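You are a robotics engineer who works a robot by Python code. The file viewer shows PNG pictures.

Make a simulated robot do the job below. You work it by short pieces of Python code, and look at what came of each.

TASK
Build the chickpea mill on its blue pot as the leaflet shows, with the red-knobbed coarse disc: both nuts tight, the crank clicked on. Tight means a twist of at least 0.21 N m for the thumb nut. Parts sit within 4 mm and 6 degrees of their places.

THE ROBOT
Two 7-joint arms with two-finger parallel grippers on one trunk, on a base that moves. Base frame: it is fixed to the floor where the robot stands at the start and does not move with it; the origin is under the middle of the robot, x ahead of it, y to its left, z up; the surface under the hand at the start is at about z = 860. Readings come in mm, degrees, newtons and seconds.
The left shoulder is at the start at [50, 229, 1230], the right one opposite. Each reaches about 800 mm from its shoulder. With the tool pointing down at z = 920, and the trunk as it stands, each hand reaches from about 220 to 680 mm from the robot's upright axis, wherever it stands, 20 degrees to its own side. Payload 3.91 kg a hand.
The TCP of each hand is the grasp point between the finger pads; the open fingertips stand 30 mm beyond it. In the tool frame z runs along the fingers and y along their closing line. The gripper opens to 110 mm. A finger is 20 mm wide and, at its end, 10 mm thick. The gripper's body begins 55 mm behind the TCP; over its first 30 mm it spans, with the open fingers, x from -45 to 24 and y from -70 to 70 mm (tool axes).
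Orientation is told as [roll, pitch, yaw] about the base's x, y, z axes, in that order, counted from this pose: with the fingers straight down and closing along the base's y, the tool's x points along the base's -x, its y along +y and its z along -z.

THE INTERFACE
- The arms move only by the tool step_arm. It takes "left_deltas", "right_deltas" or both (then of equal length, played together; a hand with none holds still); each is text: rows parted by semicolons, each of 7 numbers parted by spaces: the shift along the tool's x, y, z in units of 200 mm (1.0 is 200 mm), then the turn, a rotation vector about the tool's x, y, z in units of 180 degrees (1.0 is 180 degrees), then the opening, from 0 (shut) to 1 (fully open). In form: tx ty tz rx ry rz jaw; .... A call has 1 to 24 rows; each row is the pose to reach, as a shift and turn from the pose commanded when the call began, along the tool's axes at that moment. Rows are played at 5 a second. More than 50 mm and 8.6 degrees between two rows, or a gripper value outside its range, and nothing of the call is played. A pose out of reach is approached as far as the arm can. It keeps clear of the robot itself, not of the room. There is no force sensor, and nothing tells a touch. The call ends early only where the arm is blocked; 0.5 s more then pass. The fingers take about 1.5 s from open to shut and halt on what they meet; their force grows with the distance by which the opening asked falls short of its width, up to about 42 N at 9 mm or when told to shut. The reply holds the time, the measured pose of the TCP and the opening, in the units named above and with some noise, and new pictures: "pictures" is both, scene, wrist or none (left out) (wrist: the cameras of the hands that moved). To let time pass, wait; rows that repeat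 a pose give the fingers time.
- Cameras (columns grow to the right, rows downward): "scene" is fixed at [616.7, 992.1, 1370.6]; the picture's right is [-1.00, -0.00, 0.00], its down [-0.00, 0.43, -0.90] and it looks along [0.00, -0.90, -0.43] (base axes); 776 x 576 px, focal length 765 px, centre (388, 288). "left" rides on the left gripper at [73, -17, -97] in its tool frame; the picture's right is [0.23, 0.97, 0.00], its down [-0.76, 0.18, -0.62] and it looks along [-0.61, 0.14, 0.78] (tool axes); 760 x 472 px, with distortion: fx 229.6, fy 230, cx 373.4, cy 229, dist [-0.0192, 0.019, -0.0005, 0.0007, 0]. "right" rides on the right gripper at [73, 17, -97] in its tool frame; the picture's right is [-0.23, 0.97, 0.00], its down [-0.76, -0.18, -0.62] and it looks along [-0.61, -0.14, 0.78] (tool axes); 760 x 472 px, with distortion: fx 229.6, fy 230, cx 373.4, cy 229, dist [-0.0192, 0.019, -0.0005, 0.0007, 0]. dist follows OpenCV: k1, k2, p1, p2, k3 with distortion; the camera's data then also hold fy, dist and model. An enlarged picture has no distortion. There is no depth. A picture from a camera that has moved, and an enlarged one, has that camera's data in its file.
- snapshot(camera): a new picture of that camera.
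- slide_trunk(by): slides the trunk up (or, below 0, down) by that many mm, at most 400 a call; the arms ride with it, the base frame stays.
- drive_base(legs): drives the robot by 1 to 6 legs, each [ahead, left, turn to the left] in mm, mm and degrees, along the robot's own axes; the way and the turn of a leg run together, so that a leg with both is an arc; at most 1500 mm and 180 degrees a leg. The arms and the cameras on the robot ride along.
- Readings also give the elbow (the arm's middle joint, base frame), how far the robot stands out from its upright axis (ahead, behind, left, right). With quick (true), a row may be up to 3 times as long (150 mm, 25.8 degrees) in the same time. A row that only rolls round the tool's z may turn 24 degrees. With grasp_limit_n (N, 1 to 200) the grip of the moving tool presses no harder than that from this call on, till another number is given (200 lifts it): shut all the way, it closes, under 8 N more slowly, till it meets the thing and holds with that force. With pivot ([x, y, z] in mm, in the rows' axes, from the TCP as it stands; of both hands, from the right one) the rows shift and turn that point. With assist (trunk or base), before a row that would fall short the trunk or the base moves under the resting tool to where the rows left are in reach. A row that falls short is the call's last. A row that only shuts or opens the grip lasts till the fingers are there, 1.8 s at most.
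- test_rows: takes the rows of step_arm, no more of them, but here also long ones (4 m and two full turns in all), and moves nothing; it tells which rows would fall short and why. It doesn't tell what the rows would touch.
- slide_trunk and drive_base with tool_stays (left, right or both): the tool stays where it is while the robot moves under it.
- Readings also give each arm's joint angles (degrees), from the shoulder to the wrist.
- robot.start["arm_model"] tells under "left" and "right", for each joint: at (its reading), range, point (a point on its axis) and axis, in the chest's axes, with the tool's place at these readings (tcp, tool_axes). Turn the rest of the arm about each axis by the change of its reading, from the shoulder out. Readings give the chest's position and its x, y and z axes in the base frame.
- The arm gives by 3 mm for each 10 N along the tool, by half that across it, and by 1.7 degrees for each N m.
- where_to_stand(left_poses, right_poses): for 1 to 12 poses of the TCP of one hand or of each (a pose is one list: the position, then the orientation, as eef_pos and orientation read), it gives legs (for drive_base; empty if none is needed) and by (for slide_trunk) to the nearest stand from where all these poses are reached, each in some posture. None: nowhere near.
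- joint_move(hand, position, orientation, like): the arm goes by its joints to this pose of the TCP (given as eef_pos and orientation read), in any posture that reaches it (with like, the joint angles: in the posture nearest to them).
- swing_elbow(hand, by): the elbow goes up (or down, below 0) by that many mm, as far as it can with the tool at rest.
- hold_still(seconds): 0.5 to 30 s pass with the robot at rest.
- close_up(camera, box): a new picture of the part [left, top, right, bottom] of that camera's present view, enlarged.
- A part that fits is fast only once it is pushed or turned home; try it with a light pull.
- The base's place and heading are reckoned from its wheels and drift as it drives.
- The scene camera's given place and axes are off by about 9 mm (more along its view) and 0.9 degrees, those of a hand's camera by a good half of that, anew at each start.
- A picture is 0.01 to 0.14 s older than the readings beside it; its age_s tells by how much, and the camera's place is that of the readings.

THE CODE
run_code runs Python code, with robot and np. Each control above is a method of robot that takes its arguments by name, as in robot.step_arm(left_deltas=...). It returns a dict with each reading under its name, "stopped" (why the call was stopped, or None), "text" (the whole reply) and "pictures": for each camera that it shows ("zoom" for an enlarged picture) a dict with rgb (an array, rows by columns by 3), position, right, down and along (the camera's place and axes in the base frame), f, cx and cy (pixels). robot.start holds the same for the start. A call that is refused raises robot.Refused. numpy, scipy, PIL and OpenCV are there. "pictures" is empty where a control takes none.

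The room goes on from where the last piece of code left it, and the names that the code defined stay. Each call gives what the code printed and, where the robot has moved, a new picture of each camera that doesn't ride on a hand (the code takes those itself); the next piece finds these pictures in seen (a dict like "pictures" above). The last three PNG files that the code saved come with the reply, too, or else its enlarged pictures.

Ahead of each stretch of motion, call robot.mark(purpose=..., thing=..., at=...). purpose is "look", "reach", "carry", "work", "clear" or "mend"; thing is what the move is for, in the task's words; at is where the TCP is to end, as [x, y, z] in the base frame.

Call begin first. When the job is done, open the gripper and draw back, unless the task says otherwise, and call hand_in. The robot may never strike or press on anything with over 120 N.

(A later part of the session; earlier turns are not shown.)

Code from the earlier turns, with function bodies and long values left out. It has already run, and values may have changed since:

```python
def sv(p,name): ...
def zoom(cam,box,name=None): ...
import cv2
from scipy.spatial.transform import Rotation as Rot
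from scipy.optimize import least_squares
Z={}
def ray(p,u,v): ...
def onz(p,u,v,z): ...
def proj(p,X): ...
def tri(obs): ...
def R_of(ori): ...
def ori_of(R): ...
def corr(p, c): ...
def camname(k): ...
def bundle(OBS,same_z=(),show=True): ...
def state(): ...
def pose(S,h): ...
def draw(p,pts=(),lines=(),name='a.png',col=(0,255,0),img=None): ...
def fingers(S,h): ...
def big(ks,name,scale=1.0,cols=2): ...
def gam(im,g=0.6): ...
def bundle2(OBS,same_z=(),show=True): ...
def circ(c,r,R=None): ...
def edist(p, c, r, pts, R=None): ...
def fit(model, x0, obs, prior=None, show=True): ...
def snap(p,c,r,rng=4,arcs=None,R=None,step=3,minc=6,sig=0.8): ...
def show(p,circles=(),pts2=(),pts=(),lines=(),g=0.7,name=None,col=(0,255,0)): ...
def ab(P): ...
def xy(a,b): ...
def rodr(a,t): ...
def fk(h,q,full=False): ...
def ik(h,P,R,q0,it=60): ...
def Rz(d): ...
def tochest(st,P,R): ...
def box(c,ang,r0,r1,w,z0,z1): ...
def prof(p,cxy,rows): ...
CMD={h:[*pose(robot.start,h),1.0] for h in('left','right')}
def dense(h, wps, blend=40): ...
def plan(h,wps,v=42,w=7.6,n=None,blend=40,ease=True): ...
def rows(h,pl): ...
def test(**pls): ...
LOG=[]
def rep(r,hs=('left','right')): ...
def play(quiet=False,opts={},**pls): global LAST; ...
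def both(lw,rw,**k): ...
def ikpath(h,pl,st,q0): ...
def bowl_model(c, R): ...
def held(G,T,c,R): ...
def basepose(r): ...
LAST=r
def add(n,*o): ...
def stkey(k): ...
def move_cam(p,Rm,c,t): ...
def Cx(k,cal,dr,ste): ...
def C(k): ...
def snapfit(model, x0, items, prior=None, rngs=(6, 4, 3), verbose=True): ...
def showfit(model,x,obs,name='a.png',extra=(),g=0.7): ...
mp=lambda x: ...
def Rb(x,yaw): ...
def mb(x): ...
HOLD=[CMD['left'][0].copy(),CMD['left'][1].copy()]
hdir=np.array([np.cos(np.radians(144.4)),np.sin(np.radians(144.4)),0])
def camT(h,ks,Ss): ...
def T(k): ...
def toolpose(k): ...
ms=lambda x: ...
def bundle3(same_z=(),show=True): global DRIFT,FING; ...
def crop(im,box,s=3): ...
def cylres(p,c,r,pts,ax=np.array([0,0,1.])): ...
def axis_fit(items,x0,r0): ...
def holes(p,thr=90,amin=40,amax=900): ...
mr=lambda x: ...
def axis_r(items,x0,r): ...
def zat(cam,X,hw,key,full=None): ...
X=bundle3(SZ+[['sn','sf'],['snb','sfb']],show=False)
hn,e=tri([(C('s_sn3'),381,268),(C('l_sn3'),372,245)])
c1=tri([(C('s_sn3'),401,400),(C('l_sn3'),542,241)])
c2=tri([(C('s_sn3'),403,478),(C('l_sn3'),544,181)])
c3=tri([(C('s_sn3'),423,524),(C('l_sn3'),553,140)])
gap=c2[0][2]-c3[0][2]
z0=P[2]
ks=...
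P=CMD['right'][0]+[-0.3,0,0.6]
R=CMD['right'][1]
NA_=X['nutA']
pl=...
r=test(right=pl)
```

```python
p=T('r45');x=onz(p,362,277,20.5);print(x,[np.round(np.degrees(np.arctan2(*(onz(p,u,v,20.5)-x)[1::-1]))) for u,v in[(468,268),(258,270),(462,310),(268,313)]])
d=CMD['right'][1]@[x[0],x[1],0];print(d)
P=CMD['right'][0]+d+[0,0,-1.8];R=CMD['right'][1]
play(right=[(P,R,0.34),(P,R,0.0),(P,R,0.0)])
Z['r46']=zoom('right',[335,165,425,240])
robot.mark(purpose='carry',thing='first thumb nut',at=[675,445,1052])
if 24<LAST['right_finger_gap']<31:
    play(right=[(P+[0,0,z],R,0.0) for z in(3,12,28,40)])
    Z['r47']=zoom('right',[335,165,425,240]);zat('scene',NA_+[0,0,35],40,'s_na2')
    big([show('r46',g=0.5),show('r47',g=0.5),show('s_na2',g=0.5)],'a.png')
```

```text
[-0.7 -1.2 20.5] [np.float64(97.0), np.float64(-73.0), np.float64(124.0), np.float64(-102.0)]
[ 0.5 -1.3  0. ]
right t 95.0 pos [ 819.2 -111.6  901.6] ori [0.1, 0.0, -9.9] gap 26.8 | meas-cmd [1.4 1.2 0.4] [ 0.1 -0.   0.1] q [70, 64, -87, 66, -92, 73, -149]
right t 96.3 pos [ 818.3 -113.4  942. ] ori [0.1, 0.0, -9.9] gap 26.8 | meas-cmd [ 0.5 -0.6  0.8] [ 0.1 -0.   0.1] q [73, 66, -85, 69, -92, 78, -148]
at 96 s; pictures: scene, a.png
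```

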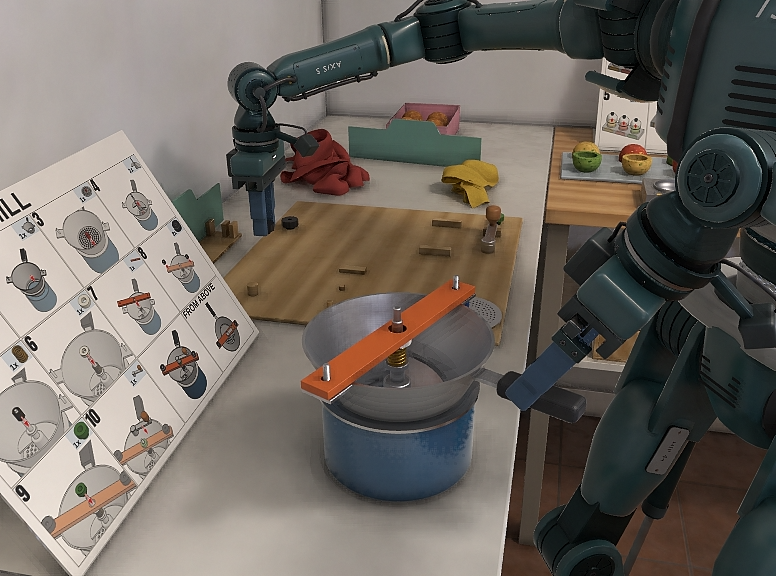

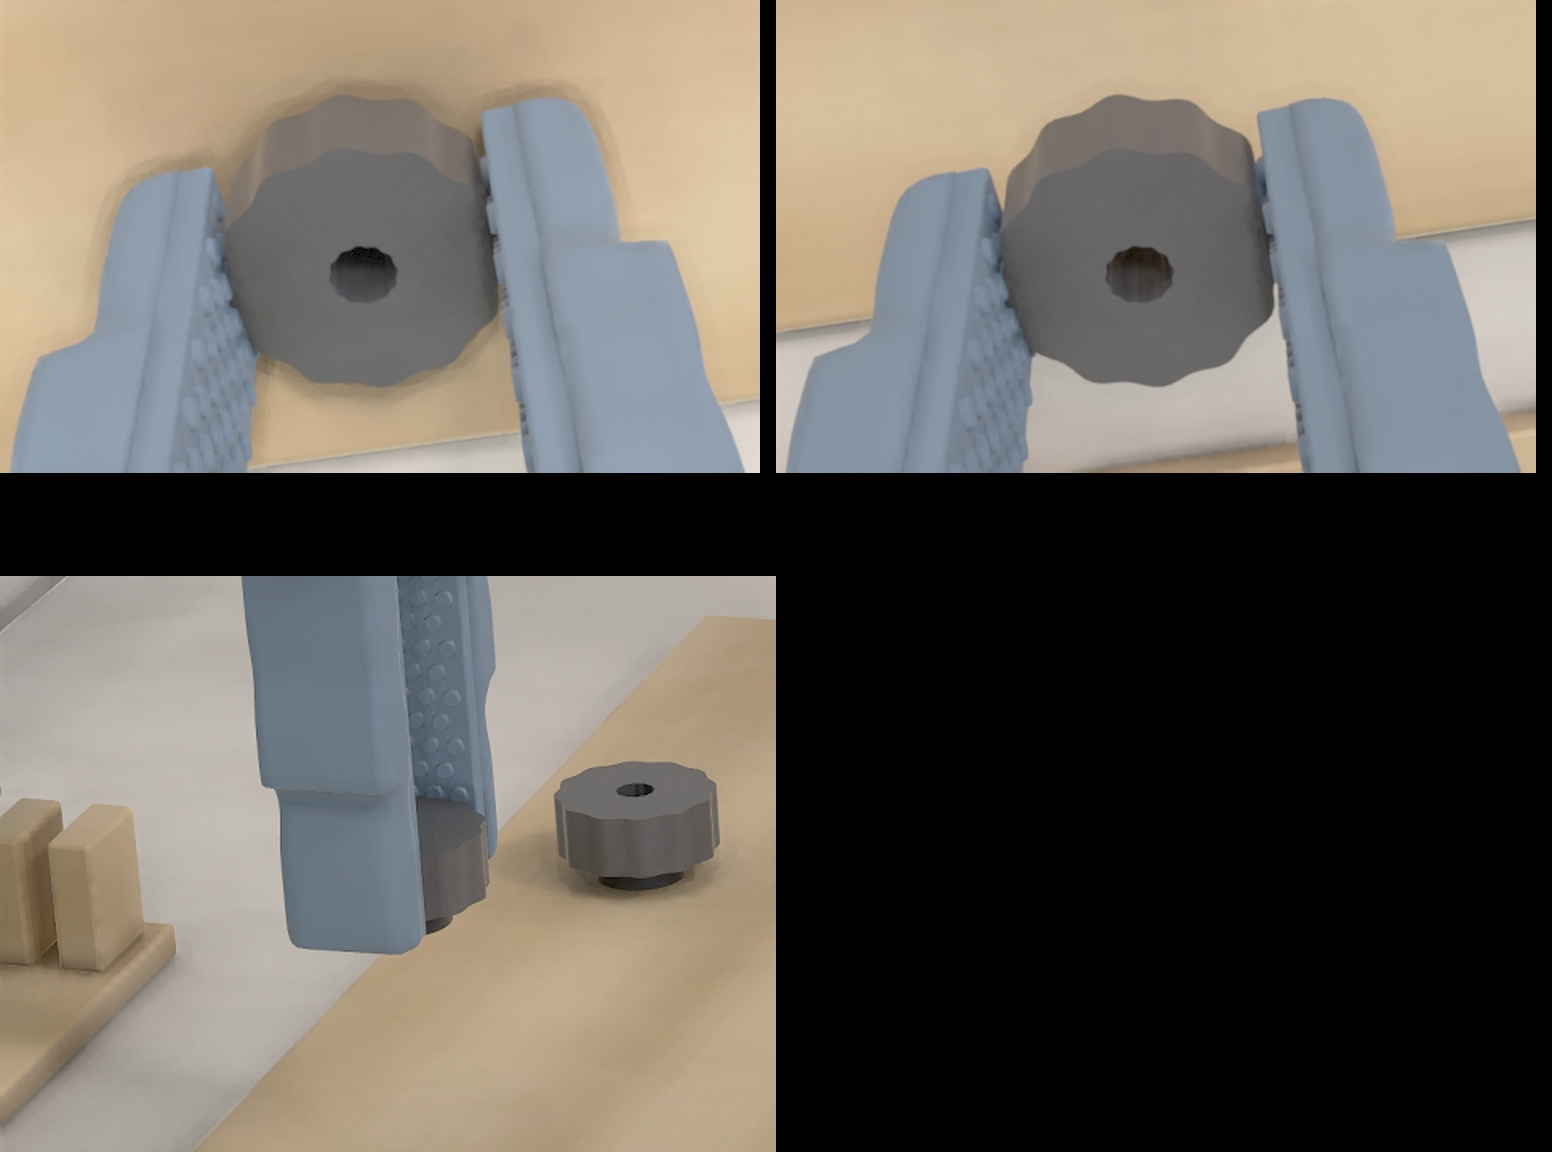

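```python
STW=[195.5,207.3,19.4,1235]
p=T('r47');xn=onz(p,363,275,18.9);print(xn)
q,e=ik('right',*tochest(STW,[675,445,1055],R_of([0,0,0])),[85,13,-87,89,-95,92,-90]);print(q,e)
YN=round(q[6]+166);print(YN)
Rp=R_of([0,0,YN]);tg=X['sn'][:2]+[-0.2,-0.2]-(Rp@[xn[0],xn[1],0])[:2]
pl=plan('right',[([805,-50,1020],None,0),([725,270,1088],[0,0,YN*0.6],0),([*tg,1088],Rp,0),([*tg,1061],None,0)],v=44,blend=40)
print(len(pl));r=test(right=pl)
if 'every row' in r['text']:
    play(right=pl)
    print(LAST['text'])
    ks=[zat('scene',X['sn']+[0,0,5],40,'s_n1'),zat('left',X['sn']+[0,0,5],35,'l_n1')];Z['r48']=zoom('right',[335,150,425,235])
    big([show(k,g=0.55) for k in ks+['r48']],'a.png')
```

```text
[ 0.2 -0.3 18.9]
[  94.6   -5.6  -96.7   52.9  -82.    87.1 -102.6] 3.270206551334937e-13
63
16
every row is in reach
right t 99.9 pos [ 675.4  444.6 1060.4] ori [0.0, 0.2, 62.9] gap 26.8 | meas-cmd [ 0.7 -0.6 -0.6] [-0.2  0.1 -0.1] q [90, -5, -85, 53, -93, 94, -165]
clock: 99.9
left_eef_pos: [479.4, 458.2, 1043.6]
left_orientation: [-0.2, -32.0, -35.8]
left_finger_gap: 99.3
left_joint angles: [92.0, 66.7, -99.2, 140.1, -106.7, 54.5, -157.5]
left_elbow: [204.5, 749.4, 1235.2]
right_eef_pos: [675.4, 444.6, 1060.4]
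right_orientation: [0.0, 0.2, 62.9]
right_finger_gap: 26.8
right_joint angles: [89.6, -5.4, -85.2, 52.9, -93.3, 93.7, -165.3]
right_elbow: [590.1, 158.2, 1232.2]
right joints allow a turn about the tool's z of: [340.0, 0.0]
trunk travel left (down, up): [-455.0, 48.0]
robot x, y, heading: [197.4, 208.4, 19.3]
stands out: [588.0, 295.0, 564.0, 295.0]
chest position: [194.7, 207.4, 1232.9]
chest axes: [[0.9431, 0.3324, 0.0], [-0.3324, 0.9431, 0.0001], [0.0, -0.0001, 1.0]]
at 100 s; pictures: scene, a.png
```

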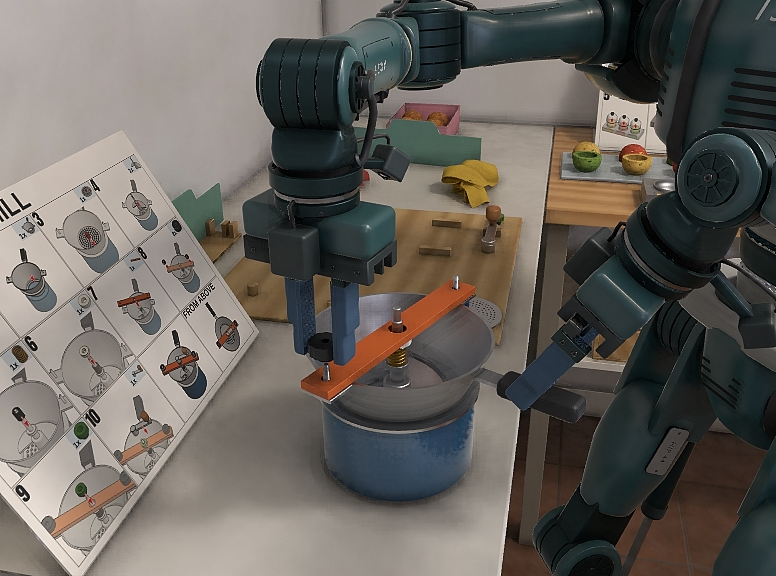

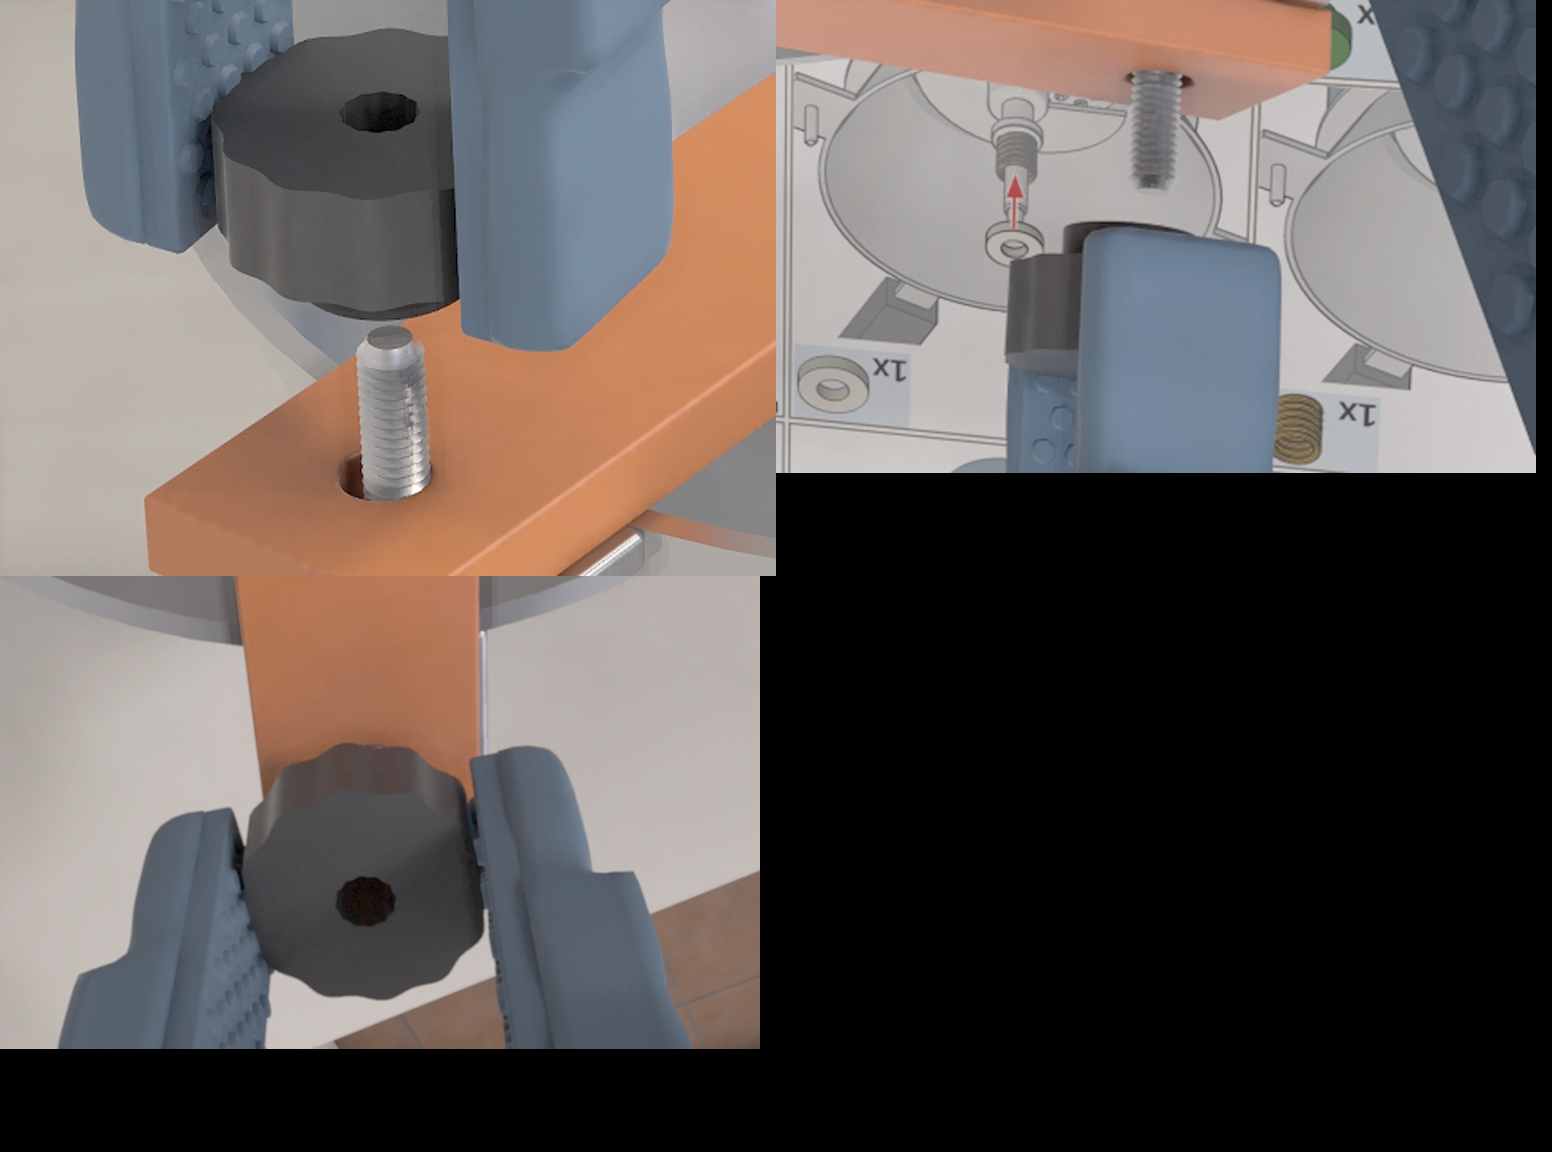

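```python
st,e=tri([(C('s_n1'),390,338),(C('l_n1'),377,186)]);print('stud tip',st,e)
ps=C('s_n1');pl_=C('l_n1')
def f(x):
    return np.r_[(proj(ps,x)[0]-[379,112])/11,cylres(pl_,x,14.2,[(232,310)]),cylres(pl_,x,7.9,[(288,240)])]
s=least_squares(f,[675,445,1041]);print('nut top',s.x,np.round(s.fun,2).tolist(),'offset',s.x-st)
print('boss r by scene',fit(lambda x:{'d':([x[0],x[1],s.x[2]-15.2],7.9)},s.x[:2],[(ps,'d',[(385,320),(330,312),(440,310),(312,303)])]))
```

```text
stud tip [ 675.1  445.  1020.4] [0.2 0.2]
nut top [ 675.3  442.8 1042.1] [-0.0, 0.0, -0.08, 0.08] offset [ 0.2 -2.2 21.7]
[675.1, 444.3] rms 0.41
boss r by scene [675.1 444.3]
at 100 s; pictures: none, as the robot has not moved
```

```python
P=CMD['right'][0]+[-0.2,2.2,-5.5];R=CMD['right'][1]
play(right=[(P+[0,0,2],R,0),(P,R,0)])
ks=[zat('scene',X['sn']+[0,0,5],40,'s_n2'),zat('left',X['sn']+[0,0,5],35,'l_n2')]
big([show(k,g=0.55) for k in ks],'a.png')
```

```text
right t 100.6 pos [ 674.9  447.  1055.6] ori [0.0, 0.2, 62.9] gap 26.8 | meas-cmd [ 0.4 -0.4  0.1] [-0.2  0.1 -0.1] q [89, -6, -86, 52, -94, 93, -166]
at 101 s; pictures: scene, a.png
```

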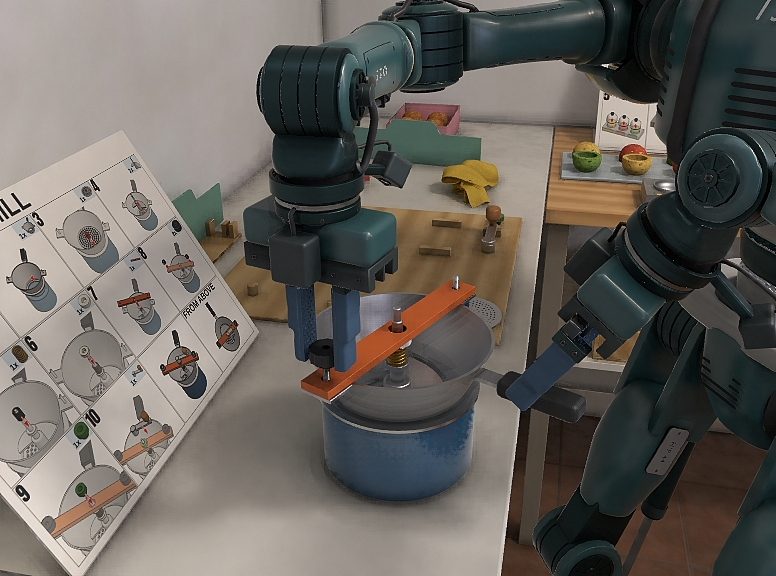

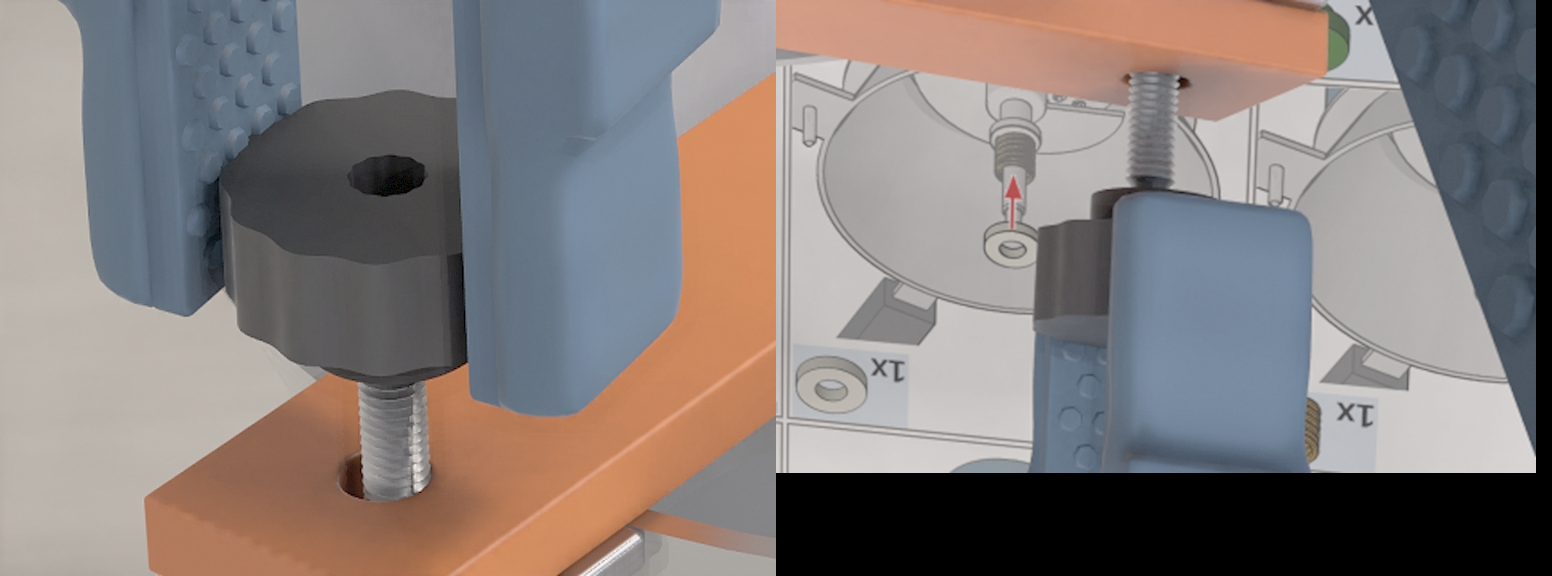

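```python
def nutz(key,uv,c):
    o,d=ray(C(key),*uv);t=(c[1]-o[1])/d[1];return o+d*t
print(nutz('s_n2',(387,175),[675,445.6]))
P=CMD['right'][0]+[0.2,-0.5,0];R=CMD['right'][1]
play(right=[(P+[0,0,-z],R,0) for z in(1.5,3.5,5.5,7)])
ks=[zat('scene',X['sn']+[0,0,5],40,'s_n3'),zat('left',X['sn']+[0,0,5],35,'l_n3')];Z['r49']=zoom('right',[335,150,425,235])
big([show(k,g=0.55) for k in ks+['r49']],'a.png')
```

```text
[ 674.6  445.6 1037.5]
right t 101.7 pos [ 674.8  447.9 1048.4] ori [0.0, 0.3, 62.9] gap 26.8 | meas-cmd [ 0.1  1.  -0.1] [-0.3  0.1 -0.1] q [89, -6, -86, 52, -94, 93, -166]
at 102 s; pictures: scene, a.png
```

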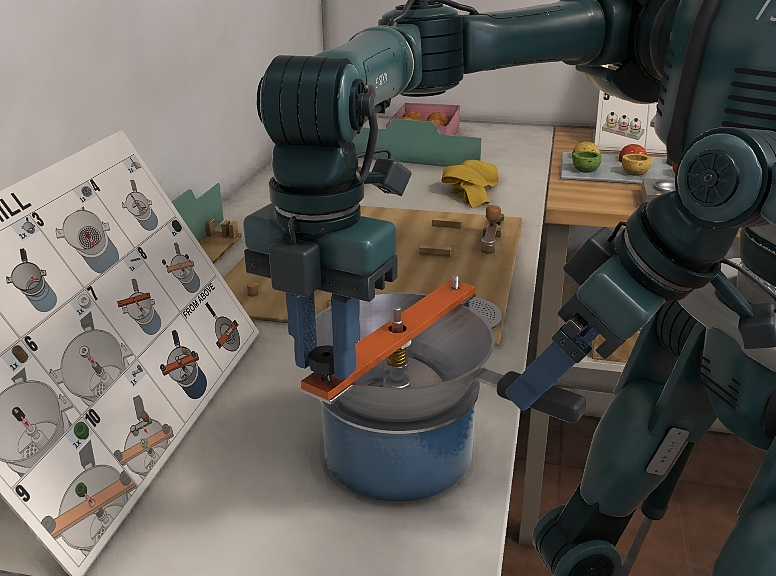

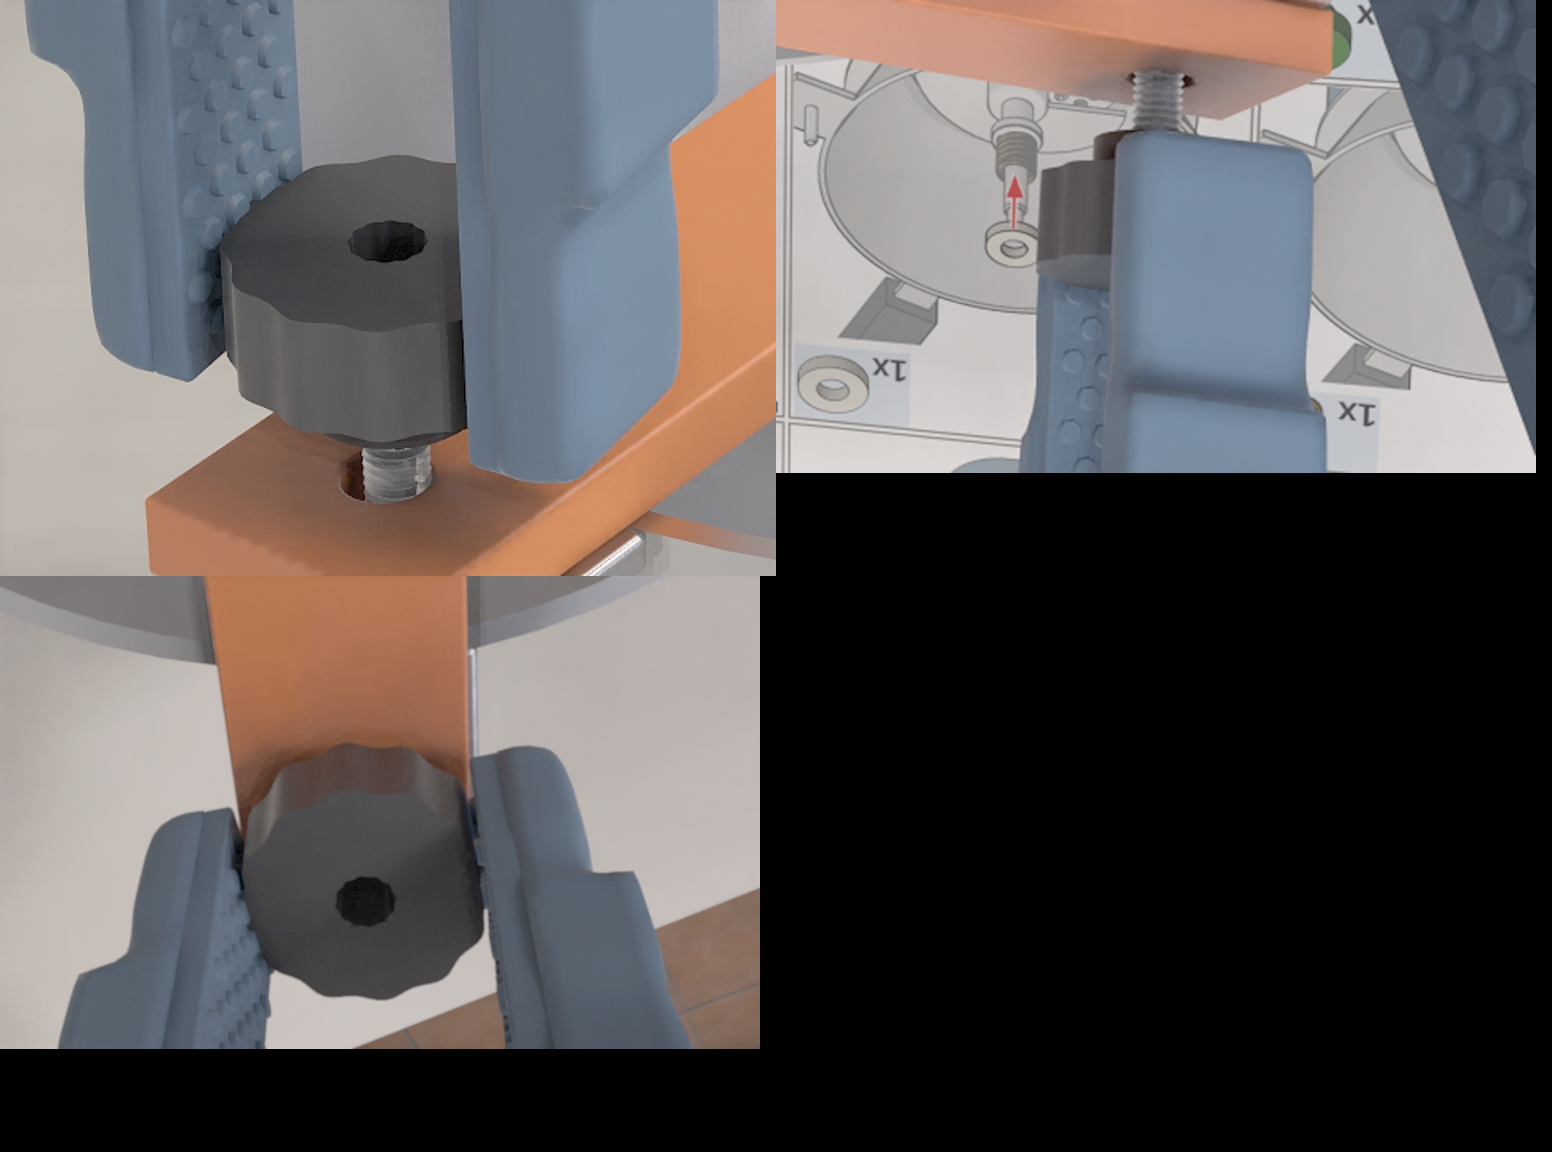

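```python
def track(k0,k1,box):
    a=Z[k0]['rgb'][box[1]:box[3],box[0]:box[2]].astype(np.float32);m=cv2.matchTemplate(Z[k1]['rgb'].astype(np.float32),a,cv2.TM_CCOEFF_NORMED)
    _,sc,_,(x,y)=cv2.minMaxLoc(m);return np.array([x-box[0],y-box[1]]),sc
z_ref=nutz('s_n3',(387,241),[675,445.3])[2];c_ref=CMD['right'][0][2];print(z_ref)
for i in range(3):
    P=CMD['right'][0]+[0,0,-2.5];R=CMD['right'][1]
    play(right=[(P,R,0)],quiet=True)
    zat('scene',X['sn']+[0,0,5],40,'s_n4');d,sc=track('s_n3','s_n4',(300,190,450,290))
    z=nutz('s_n4',(387+d[0],241+d[1]),[675,445.3])[2];lag=(z-z_ref)-(P[2]-c_ref)
    d2,_=track('s_n3','s_n4',(140,480,260,570))
    print('nut top',round(z,2),'lag',round(lag,2),d,round(sc,2),'bar',d2,LAST['right_eef_pos'])
    if lag>0.7: break
zat('left',X['sn']+[0,0,5],35,'l_n4');Z['r50']=zoom('right',[335,150,425,235])
big([show(k,g=0.55) for k in['s_n4','l_n4','r50']],'a.png')
```

```text
1030.6379532069004
nut top 1028.51 lag 0.37 [ 1 21] 0.99 bar [2 3] [676.2, 448.3, 1046.8]
nut top 1025.46 lag -0.17 [ 6 51] 0.99 bar [5 6] [673.6, 448.2, 1045.0]
nut top 1025.46 lag 2.33 [ 6 51] 0.99 bar [5 6] [673.6, 448.2, 1045.0]
at 103 s; pictures: scene, a.png
```

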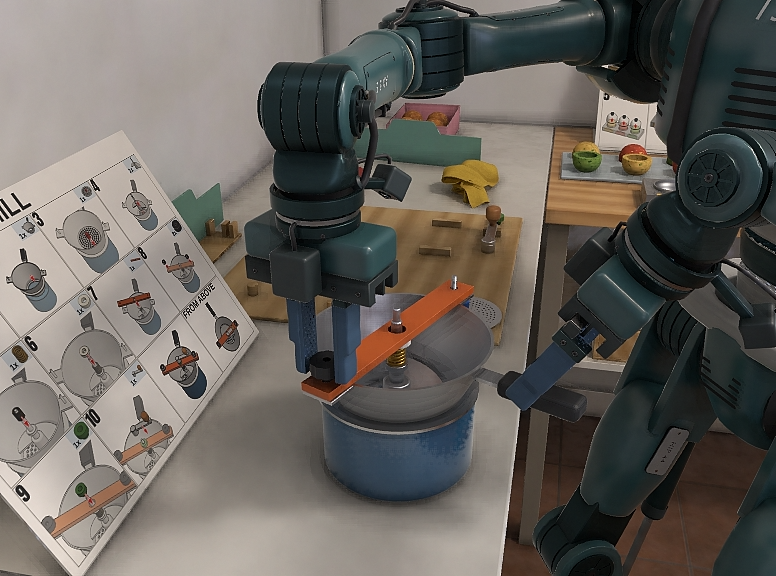

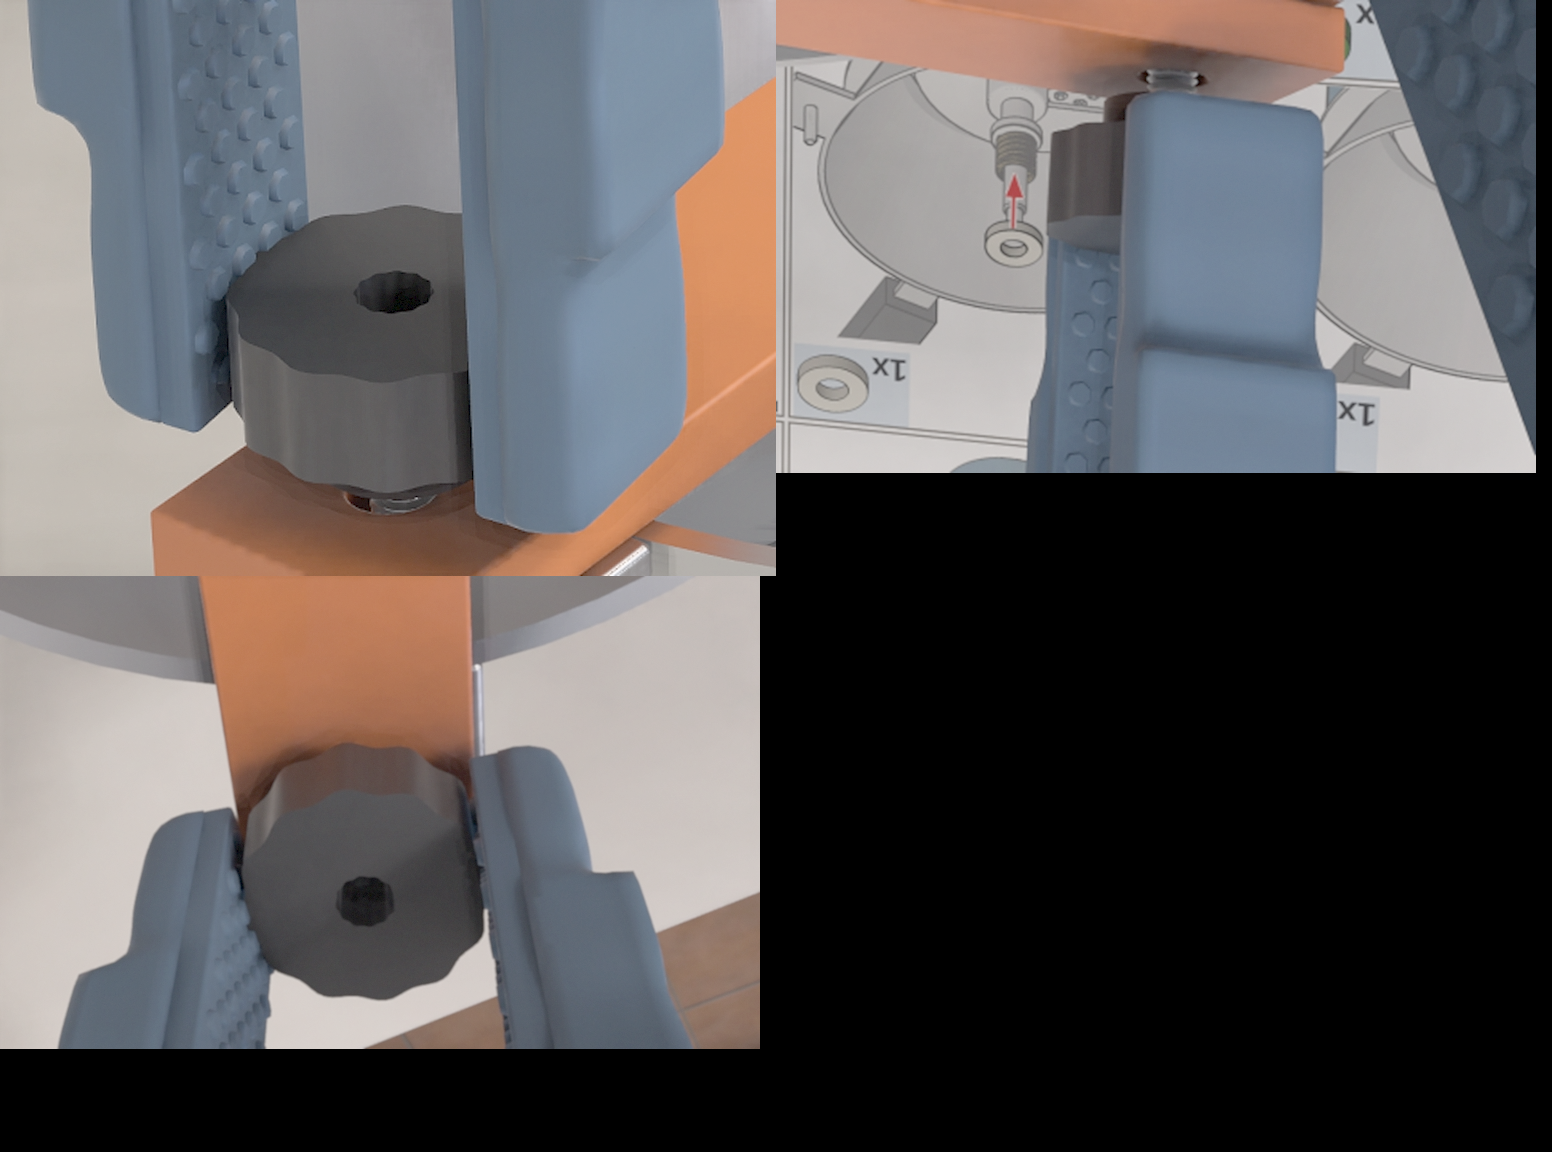

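```python
for r in LOG[-4:]: print(r['clock'],r['right_eef_pos'],r['right_orientation'],r['right_joint angles'],r['chest position'],r['stopped'])
print(LOG[-1]['text']);print(CMD['right'][0])
Z['s_m2']=zoom('scene',[290,260,510,423]);Z['l28']=zoom('left',[240,170,480,300]);Z['s_m3']=zoom('scene',[290,370,510,520])
big([show('s_m1'),show('s_m2'),show('l27'),show('l28')],'a.png');sv(Z['s_m3'],'b.png')
```

```text
101.7 [674.8, 447.9, 1048.4] [0.0, 0.3, 62.9] [88.6, -6.3, -85.9, 51.6, -93.8, 92.7, -165.7] [194.5, 207.2, 1232.9] None
102.2 [676.2, 448.3, 1046.8] [0.0, 0.3, 62.9] [88.5, -6.4, -86.0, 51.5, -93.9, 92.6, -165.7] [194.6, 207.3, 1232.8] None
102.8 [673.6, 448.2, 1045.0] [0.0, 0.1, 62.9] [88.2, -6.3, -86.0, 51.5, -93.9, 92.2, -165.8] [194.5, 207.3, 1232.9] None
103.2 [673.6, 448.2, 1045.0] [0.0, 0.1, 62.9] [88.2, -6.3, -86.0, 51.4, -93.9, 92.2, -165.8] [194.3, 207.3, 1232.9] None
clock: 103.2
left_eef_pos: [479.1, 458.2, 1043.7]
left_orientation: [-0.2, -32.0, -35.8]
left_finger_gap: 99.3
left_joint angles: [92.0, 66.7, -99.2, 140.1, -106.8, 54.5, -157.5]
left_elbow: [204.5, 749.4, 1235.2]
right_eef_pos: [673.6, 448.2, 1045.0]
right_orientation: [0.0, 0.1, 62.9]
right_finger_gap: 26.8
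right_joint angles: [88.2, -6.3, -86.0, 51.4, -93.9, 92.2, -165.8]
right_elbow: [590.6, 158.8, 1225.8]
right joints allow a turn about the tool's z of: [340.0, 0.0]
trunk travel left (down, up): [-455.0, 48.0]
robot x, y, heading: [197.4, 208.4, 19.3]
stands out: [588.0, 295.0, 564.0, 295.0]
chest position: [194.3, 207.3, 1232.9]
chest axes: [[0.9431, 0.3325, 0.0004], [-0.3325, 0.9431, 0.0001], [-0.0004, -0.0003, 1.0]]
[ 674.7  446.9 1041. ]
at 103 s; pictures: a.png, b.png
```

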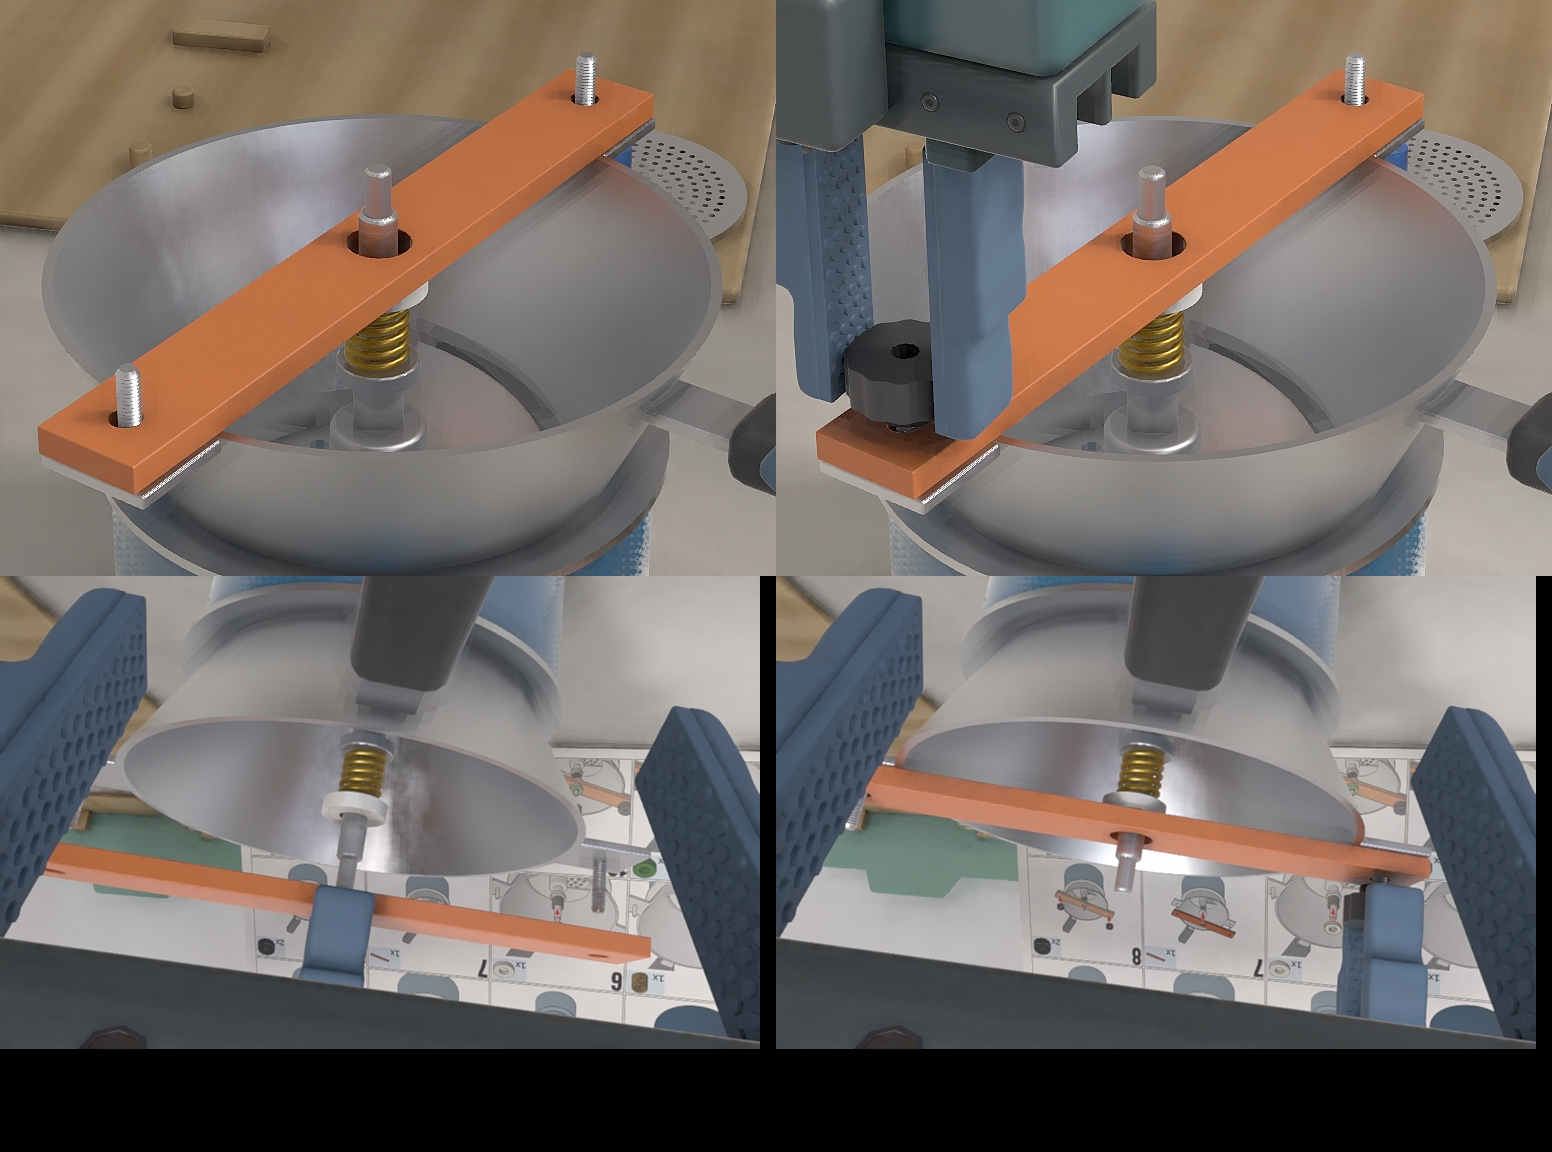

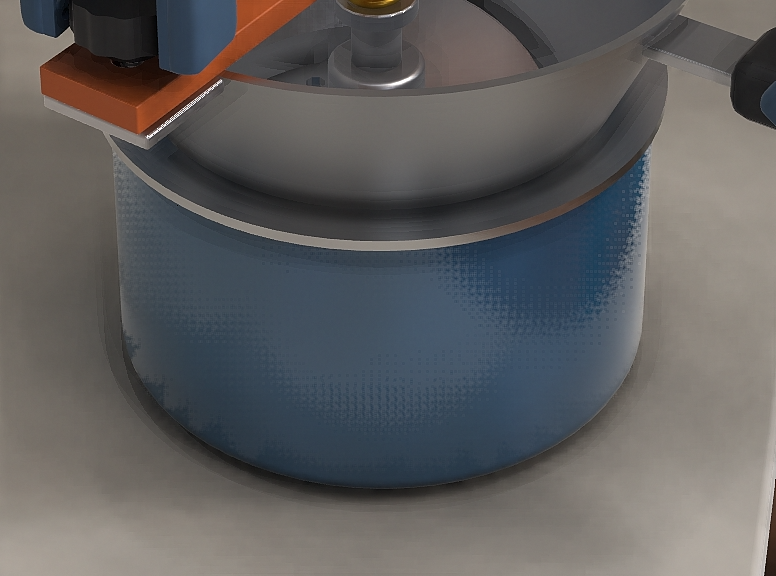

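```python
u54=np.array([np.cos(np.radians(54.4)),np.sin(np.radians(54.4)),0])
H2=[HOLD[0]-0.7*u54+[0,0,0.6],Rz(0.7)@HOLD[1]]
pll=plan('left',[(HOLD[0]+hdir*10+[0,0,26],[0,-37,-35.2],0.55),(H2[0],H2[1],0.36)],v=22)
Pr=CMD['right'][0]+[0,-0.5,2.2];plr=[(Pr,CMD['right'][1],0)]*len(pll)
r=test(left=pll,right=plr)
if 'every row' in r['text']:
    robot.mark(purpose='reach',thing="mill bowl's handle (to steady it)",at=H2[0].tolist())
    play(left=pll,right=plr)
    Z['l29']=zoom('left',[270,140,490,300]);zat('scene',X['sn']+[0,0,5],40,'s_n5')
    p=T('l29');R=pose(LAST,'left')
    big([show('l29',lines=fingers(LAST,'left'),g=0.55),show('s_n5',g=0.55)],'a.png');print(track('s_n3','s_n5',(300,190,450,290)),track('s_n3','s_n5',(140,480,260,570)))
```

```text
every row is in reach
left t 104.6 pos [502.7 437.8 989.2] ori [0.1, -40.1, -35.2] gap 40.3 | meas-cmd [-0.6 -1.3 -1.5] [-0.1  0.  -0.4] q [79, 63, -102, 136, -129, 43, -148]
right t 104.6 pos [ 673.6  448.2 1045. ] ori [0.0, 0.2, 62.9] gap 26.8 | meas-cmd [-1.1  1.8  1.8] [-0.2  0.1 -0.1] q [88, -6, -86, 52, -94, 92, -166]
(array([ 6, 51]), 0.988934338092804) (array([5, 6]), 0.904896080493927)
at 105 s; pictures: scene, a.png
```

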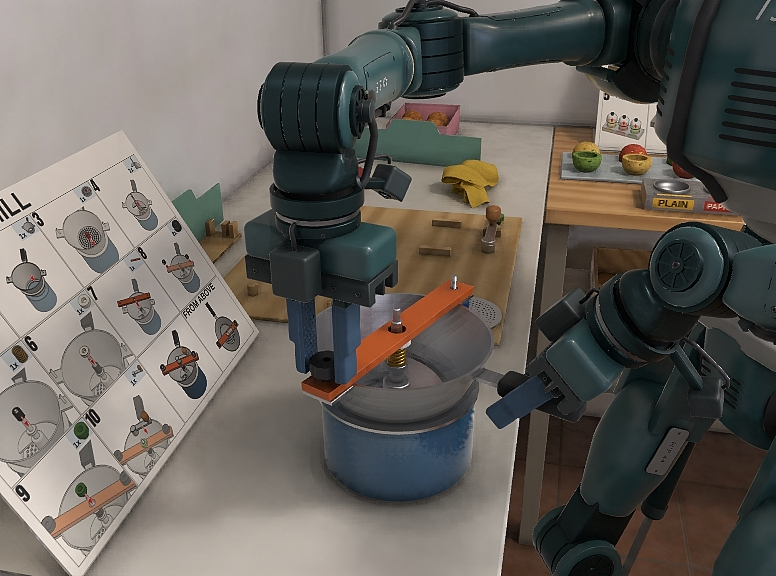

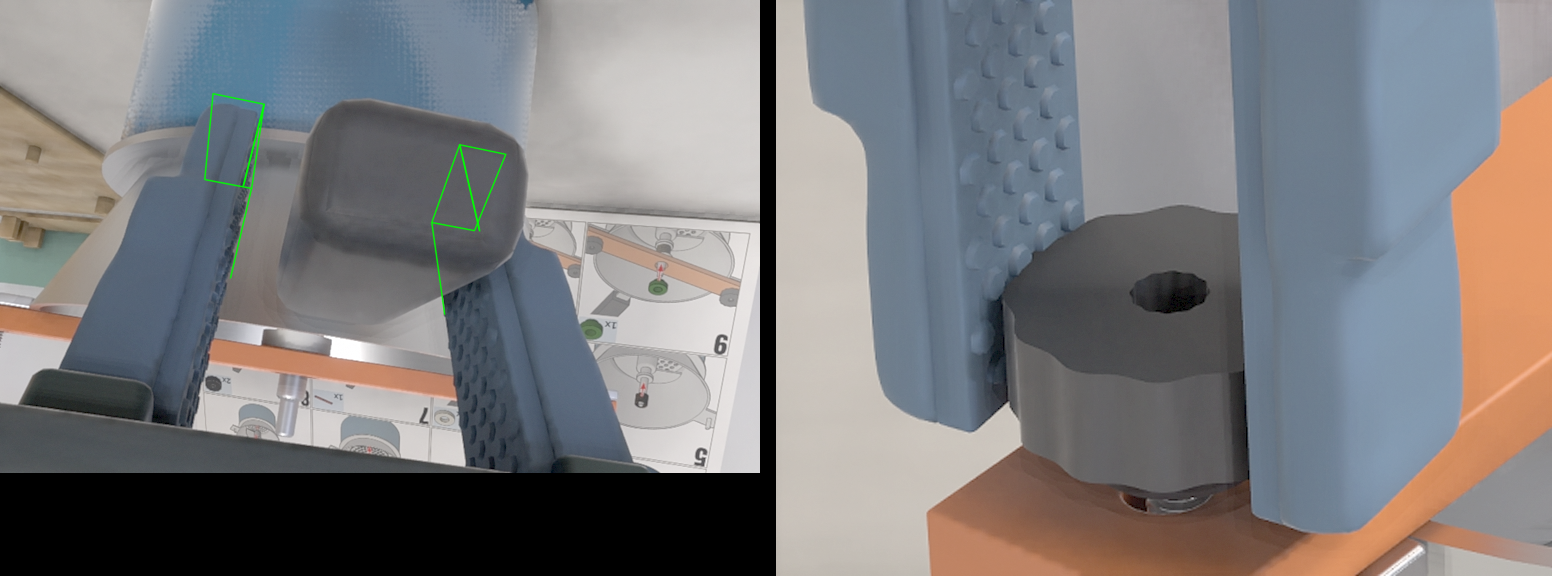

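```python
a=[onz(T('l15'),u,v,-33) for u,v in[(306,340),(500,345)]];b=[onz(T('l29'),u,v,-33) for u,v in[(300,185),(527,190)]]
print(a,b);dy=(b[0][1]+b[1][1]-a[0][1]-a[1][1])/2;print(dy)
P=CMD['left'][0]+CMD['left'][1]@[0,np.clip(dy,-2.5,2.5),0];R=CMD['left'][1]
play(left=[(P,R,0.3),(P,R,0.0),(P,R,0.0)])
def roll(h,deg,dz=0,step=22,jaw=None,piv=(0,0),n=None):
    # + deg = clockwise seen from above (positive about the tool's z)
    P0,R0,j=CMD[h];n=n or int(np.ceil(abs(deg)/step));pv=np.array([piv[0],piv[1],0.]);out=[]
    for i in range(1,n+1):
        R=R0@Rz(deg*i/n);out.append((P0+R0@pv-R@pv+[0,0,dz*i/n],R,j if jaw is None else jaw))
    return out
test(right=roll('right',165,-0.6));test(right=roll('right',330,-1.2))
zat('scene',X['sn']+[0,0,5],40,'s_n6');print(track('s_n3','s_n6',(300,190,450,290)),track('s_n3','s_n6',(140,480,260,570)))
print(rows('right',roll('right',330,-1.2)))
```

```text
[array([ 36.6, -13.3, -33. ]), array([ 41.1,   9.6, -33. ])] [array([ 34.8, -12.2, -33. ]), array([ 39.4,  10.8, -33. ])]
1.160023251904727
left t 105.9 pos [503.8 438.7 988.7] ori [0.1, -40.0, -35.1] gap 25.7 | meas-cmd [-0.2 -1.4 -2. ] [-0.   0.1 -0.3] q [79, 63, -102, 136, -129, 43, -148]
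every row is in reach
right hand would fall short: row 9, 10, 11, 12, 13, 14, 15 (row 9: joint 7 at its end (1 is at the shoulder); short by 1.0 mm and 155.0 degrees; another posture of the arm reaches the last pose; with assist the robot looks for a place from which the rows are in reach)
(array([ 5, 50]), 0.9906227588653564) (array([4, 6]), 0.9228872060775757)
0.00000 0.00000 0.00040 0.00000 0.00000 0.12222 0.00000; 0.00000 0.00000 0.00080 0.00000 0.00000 0.24444 0.00000; 0.00000 0.00000 0.00120 0.00000 0.00000 0.36667 0.00000; 0.00000 0.00000 0.00160 0.00000 0.00000 0.48889 0.00000; 0.00000 0.00000 0.00200 0.00000 0.00000 0.61111 0.00000; 0.00000 0.00000 0.00240 0.00000 0.00000 0.73333 0.00000; 0.00000 0.00000 0.00280 0.00000 0.00000 0.85556 0.00000; 0.00000 0.00000 0.00320 0.00000 0.00000 0.97778 0.00000; 0.00000 0.00000 0.00360 -0.00000 -0.00000 -0.90000 0.00000; 0.00000 0.00000 0.00400 -0.00000 -0.00000 -0.77778 0.00000; 0.00000 0.00000 0.00440 -0.00000 -0.00000 -0.65556 0.00000; 0.00000 0.00000 0.00480 -0.00000 -0.00000 -0.53333 0.00000; 0.00000 0.00000 0.00520 0.00000 0.00000 -0.41111 0.00000; 0.00000 0.00000 0.00560 0.00000 0.00000 -0.28889 0.00000; 0.00000 0.00000 0.00600 0.00000 0.00000 -0.16667 0.00000
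at 106 s; pictures: scene, 367_zoom.png
```

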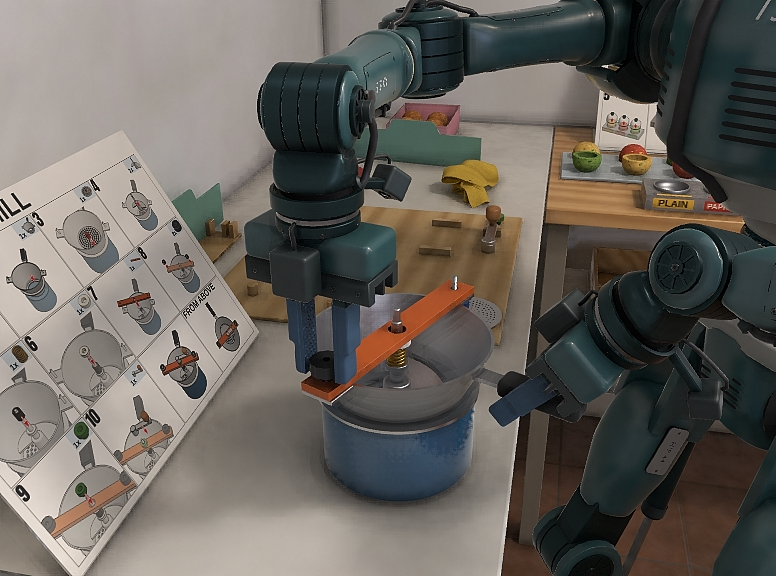

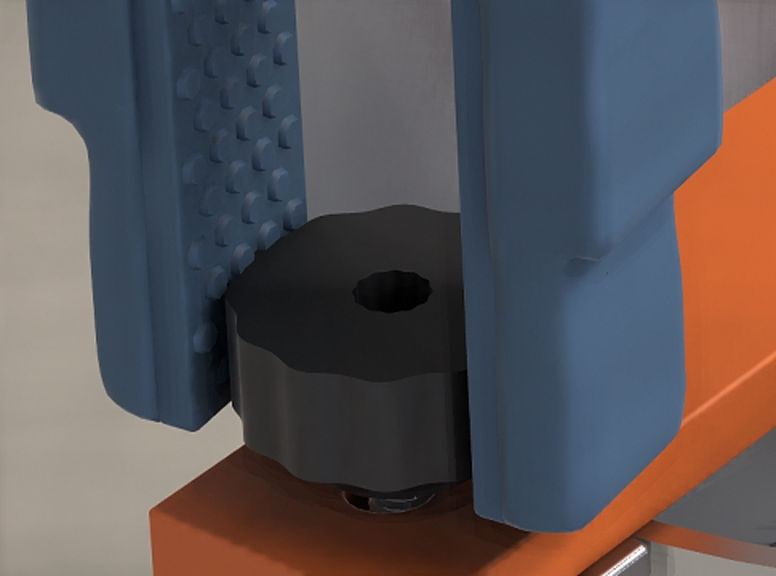

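```python
def rows(h,pl):
    P0,R0,_=CMD[h];o=[];prev=np.zeros(3)
    for P,R,j in pl:
        d=R0.T@(P-P0)/200;rv=Rot.from_matrix(R0.T@R).as_rotvec()/np.pi;n=np.linalg.norm(rv)
        if n>1e-6:
            alt=rv*(1-2/n)
            if np.linalg.norm(alt-prev)<np.linalg.norm(rv-prev): rv=alt
        prev=rv
        o.append(' '.join('%.5f'%x for x in[*d,*rv,min(1,max(0,j))]))
    return '; '.join(o)
r=test(right=roll('right',330,-1.2))
robot.mark(purpose='work',thing='first thumb nut',at=(CMD['right'][0]-[0,0,4]).tolist())
play(right=roll('right',180,-0.6,step=22.6))
zat('scene',X['sn']+[0,0,5],40,'s_n7');Z['r51']=zoom('right',[335,150,425,235])
print(track('s_n3','s_n7',(300,190,450,290)),track('s_n3','s_n7',(140,480,260,570)))
big([show(k,g=0.55) for k in['s_n6','s_n7','r50','r51']],'a.png')
```

```text
every row is in reach
right t 108.1 pos [ 673.8  447.3 1043.7] ori [0.1, 0.1, -117.2] gap 26.8 | meas-cmd [-0.9  0.9  1.1] [ 0.  -0.1 -0.2] q [87, -6, -84, 53, -96, 93, 15]
(array([ 3, 57]), 0.96651691198349) (array([2, 6]), 0.8884264826774597)
at 108 s; pictures: scene, a.png
```

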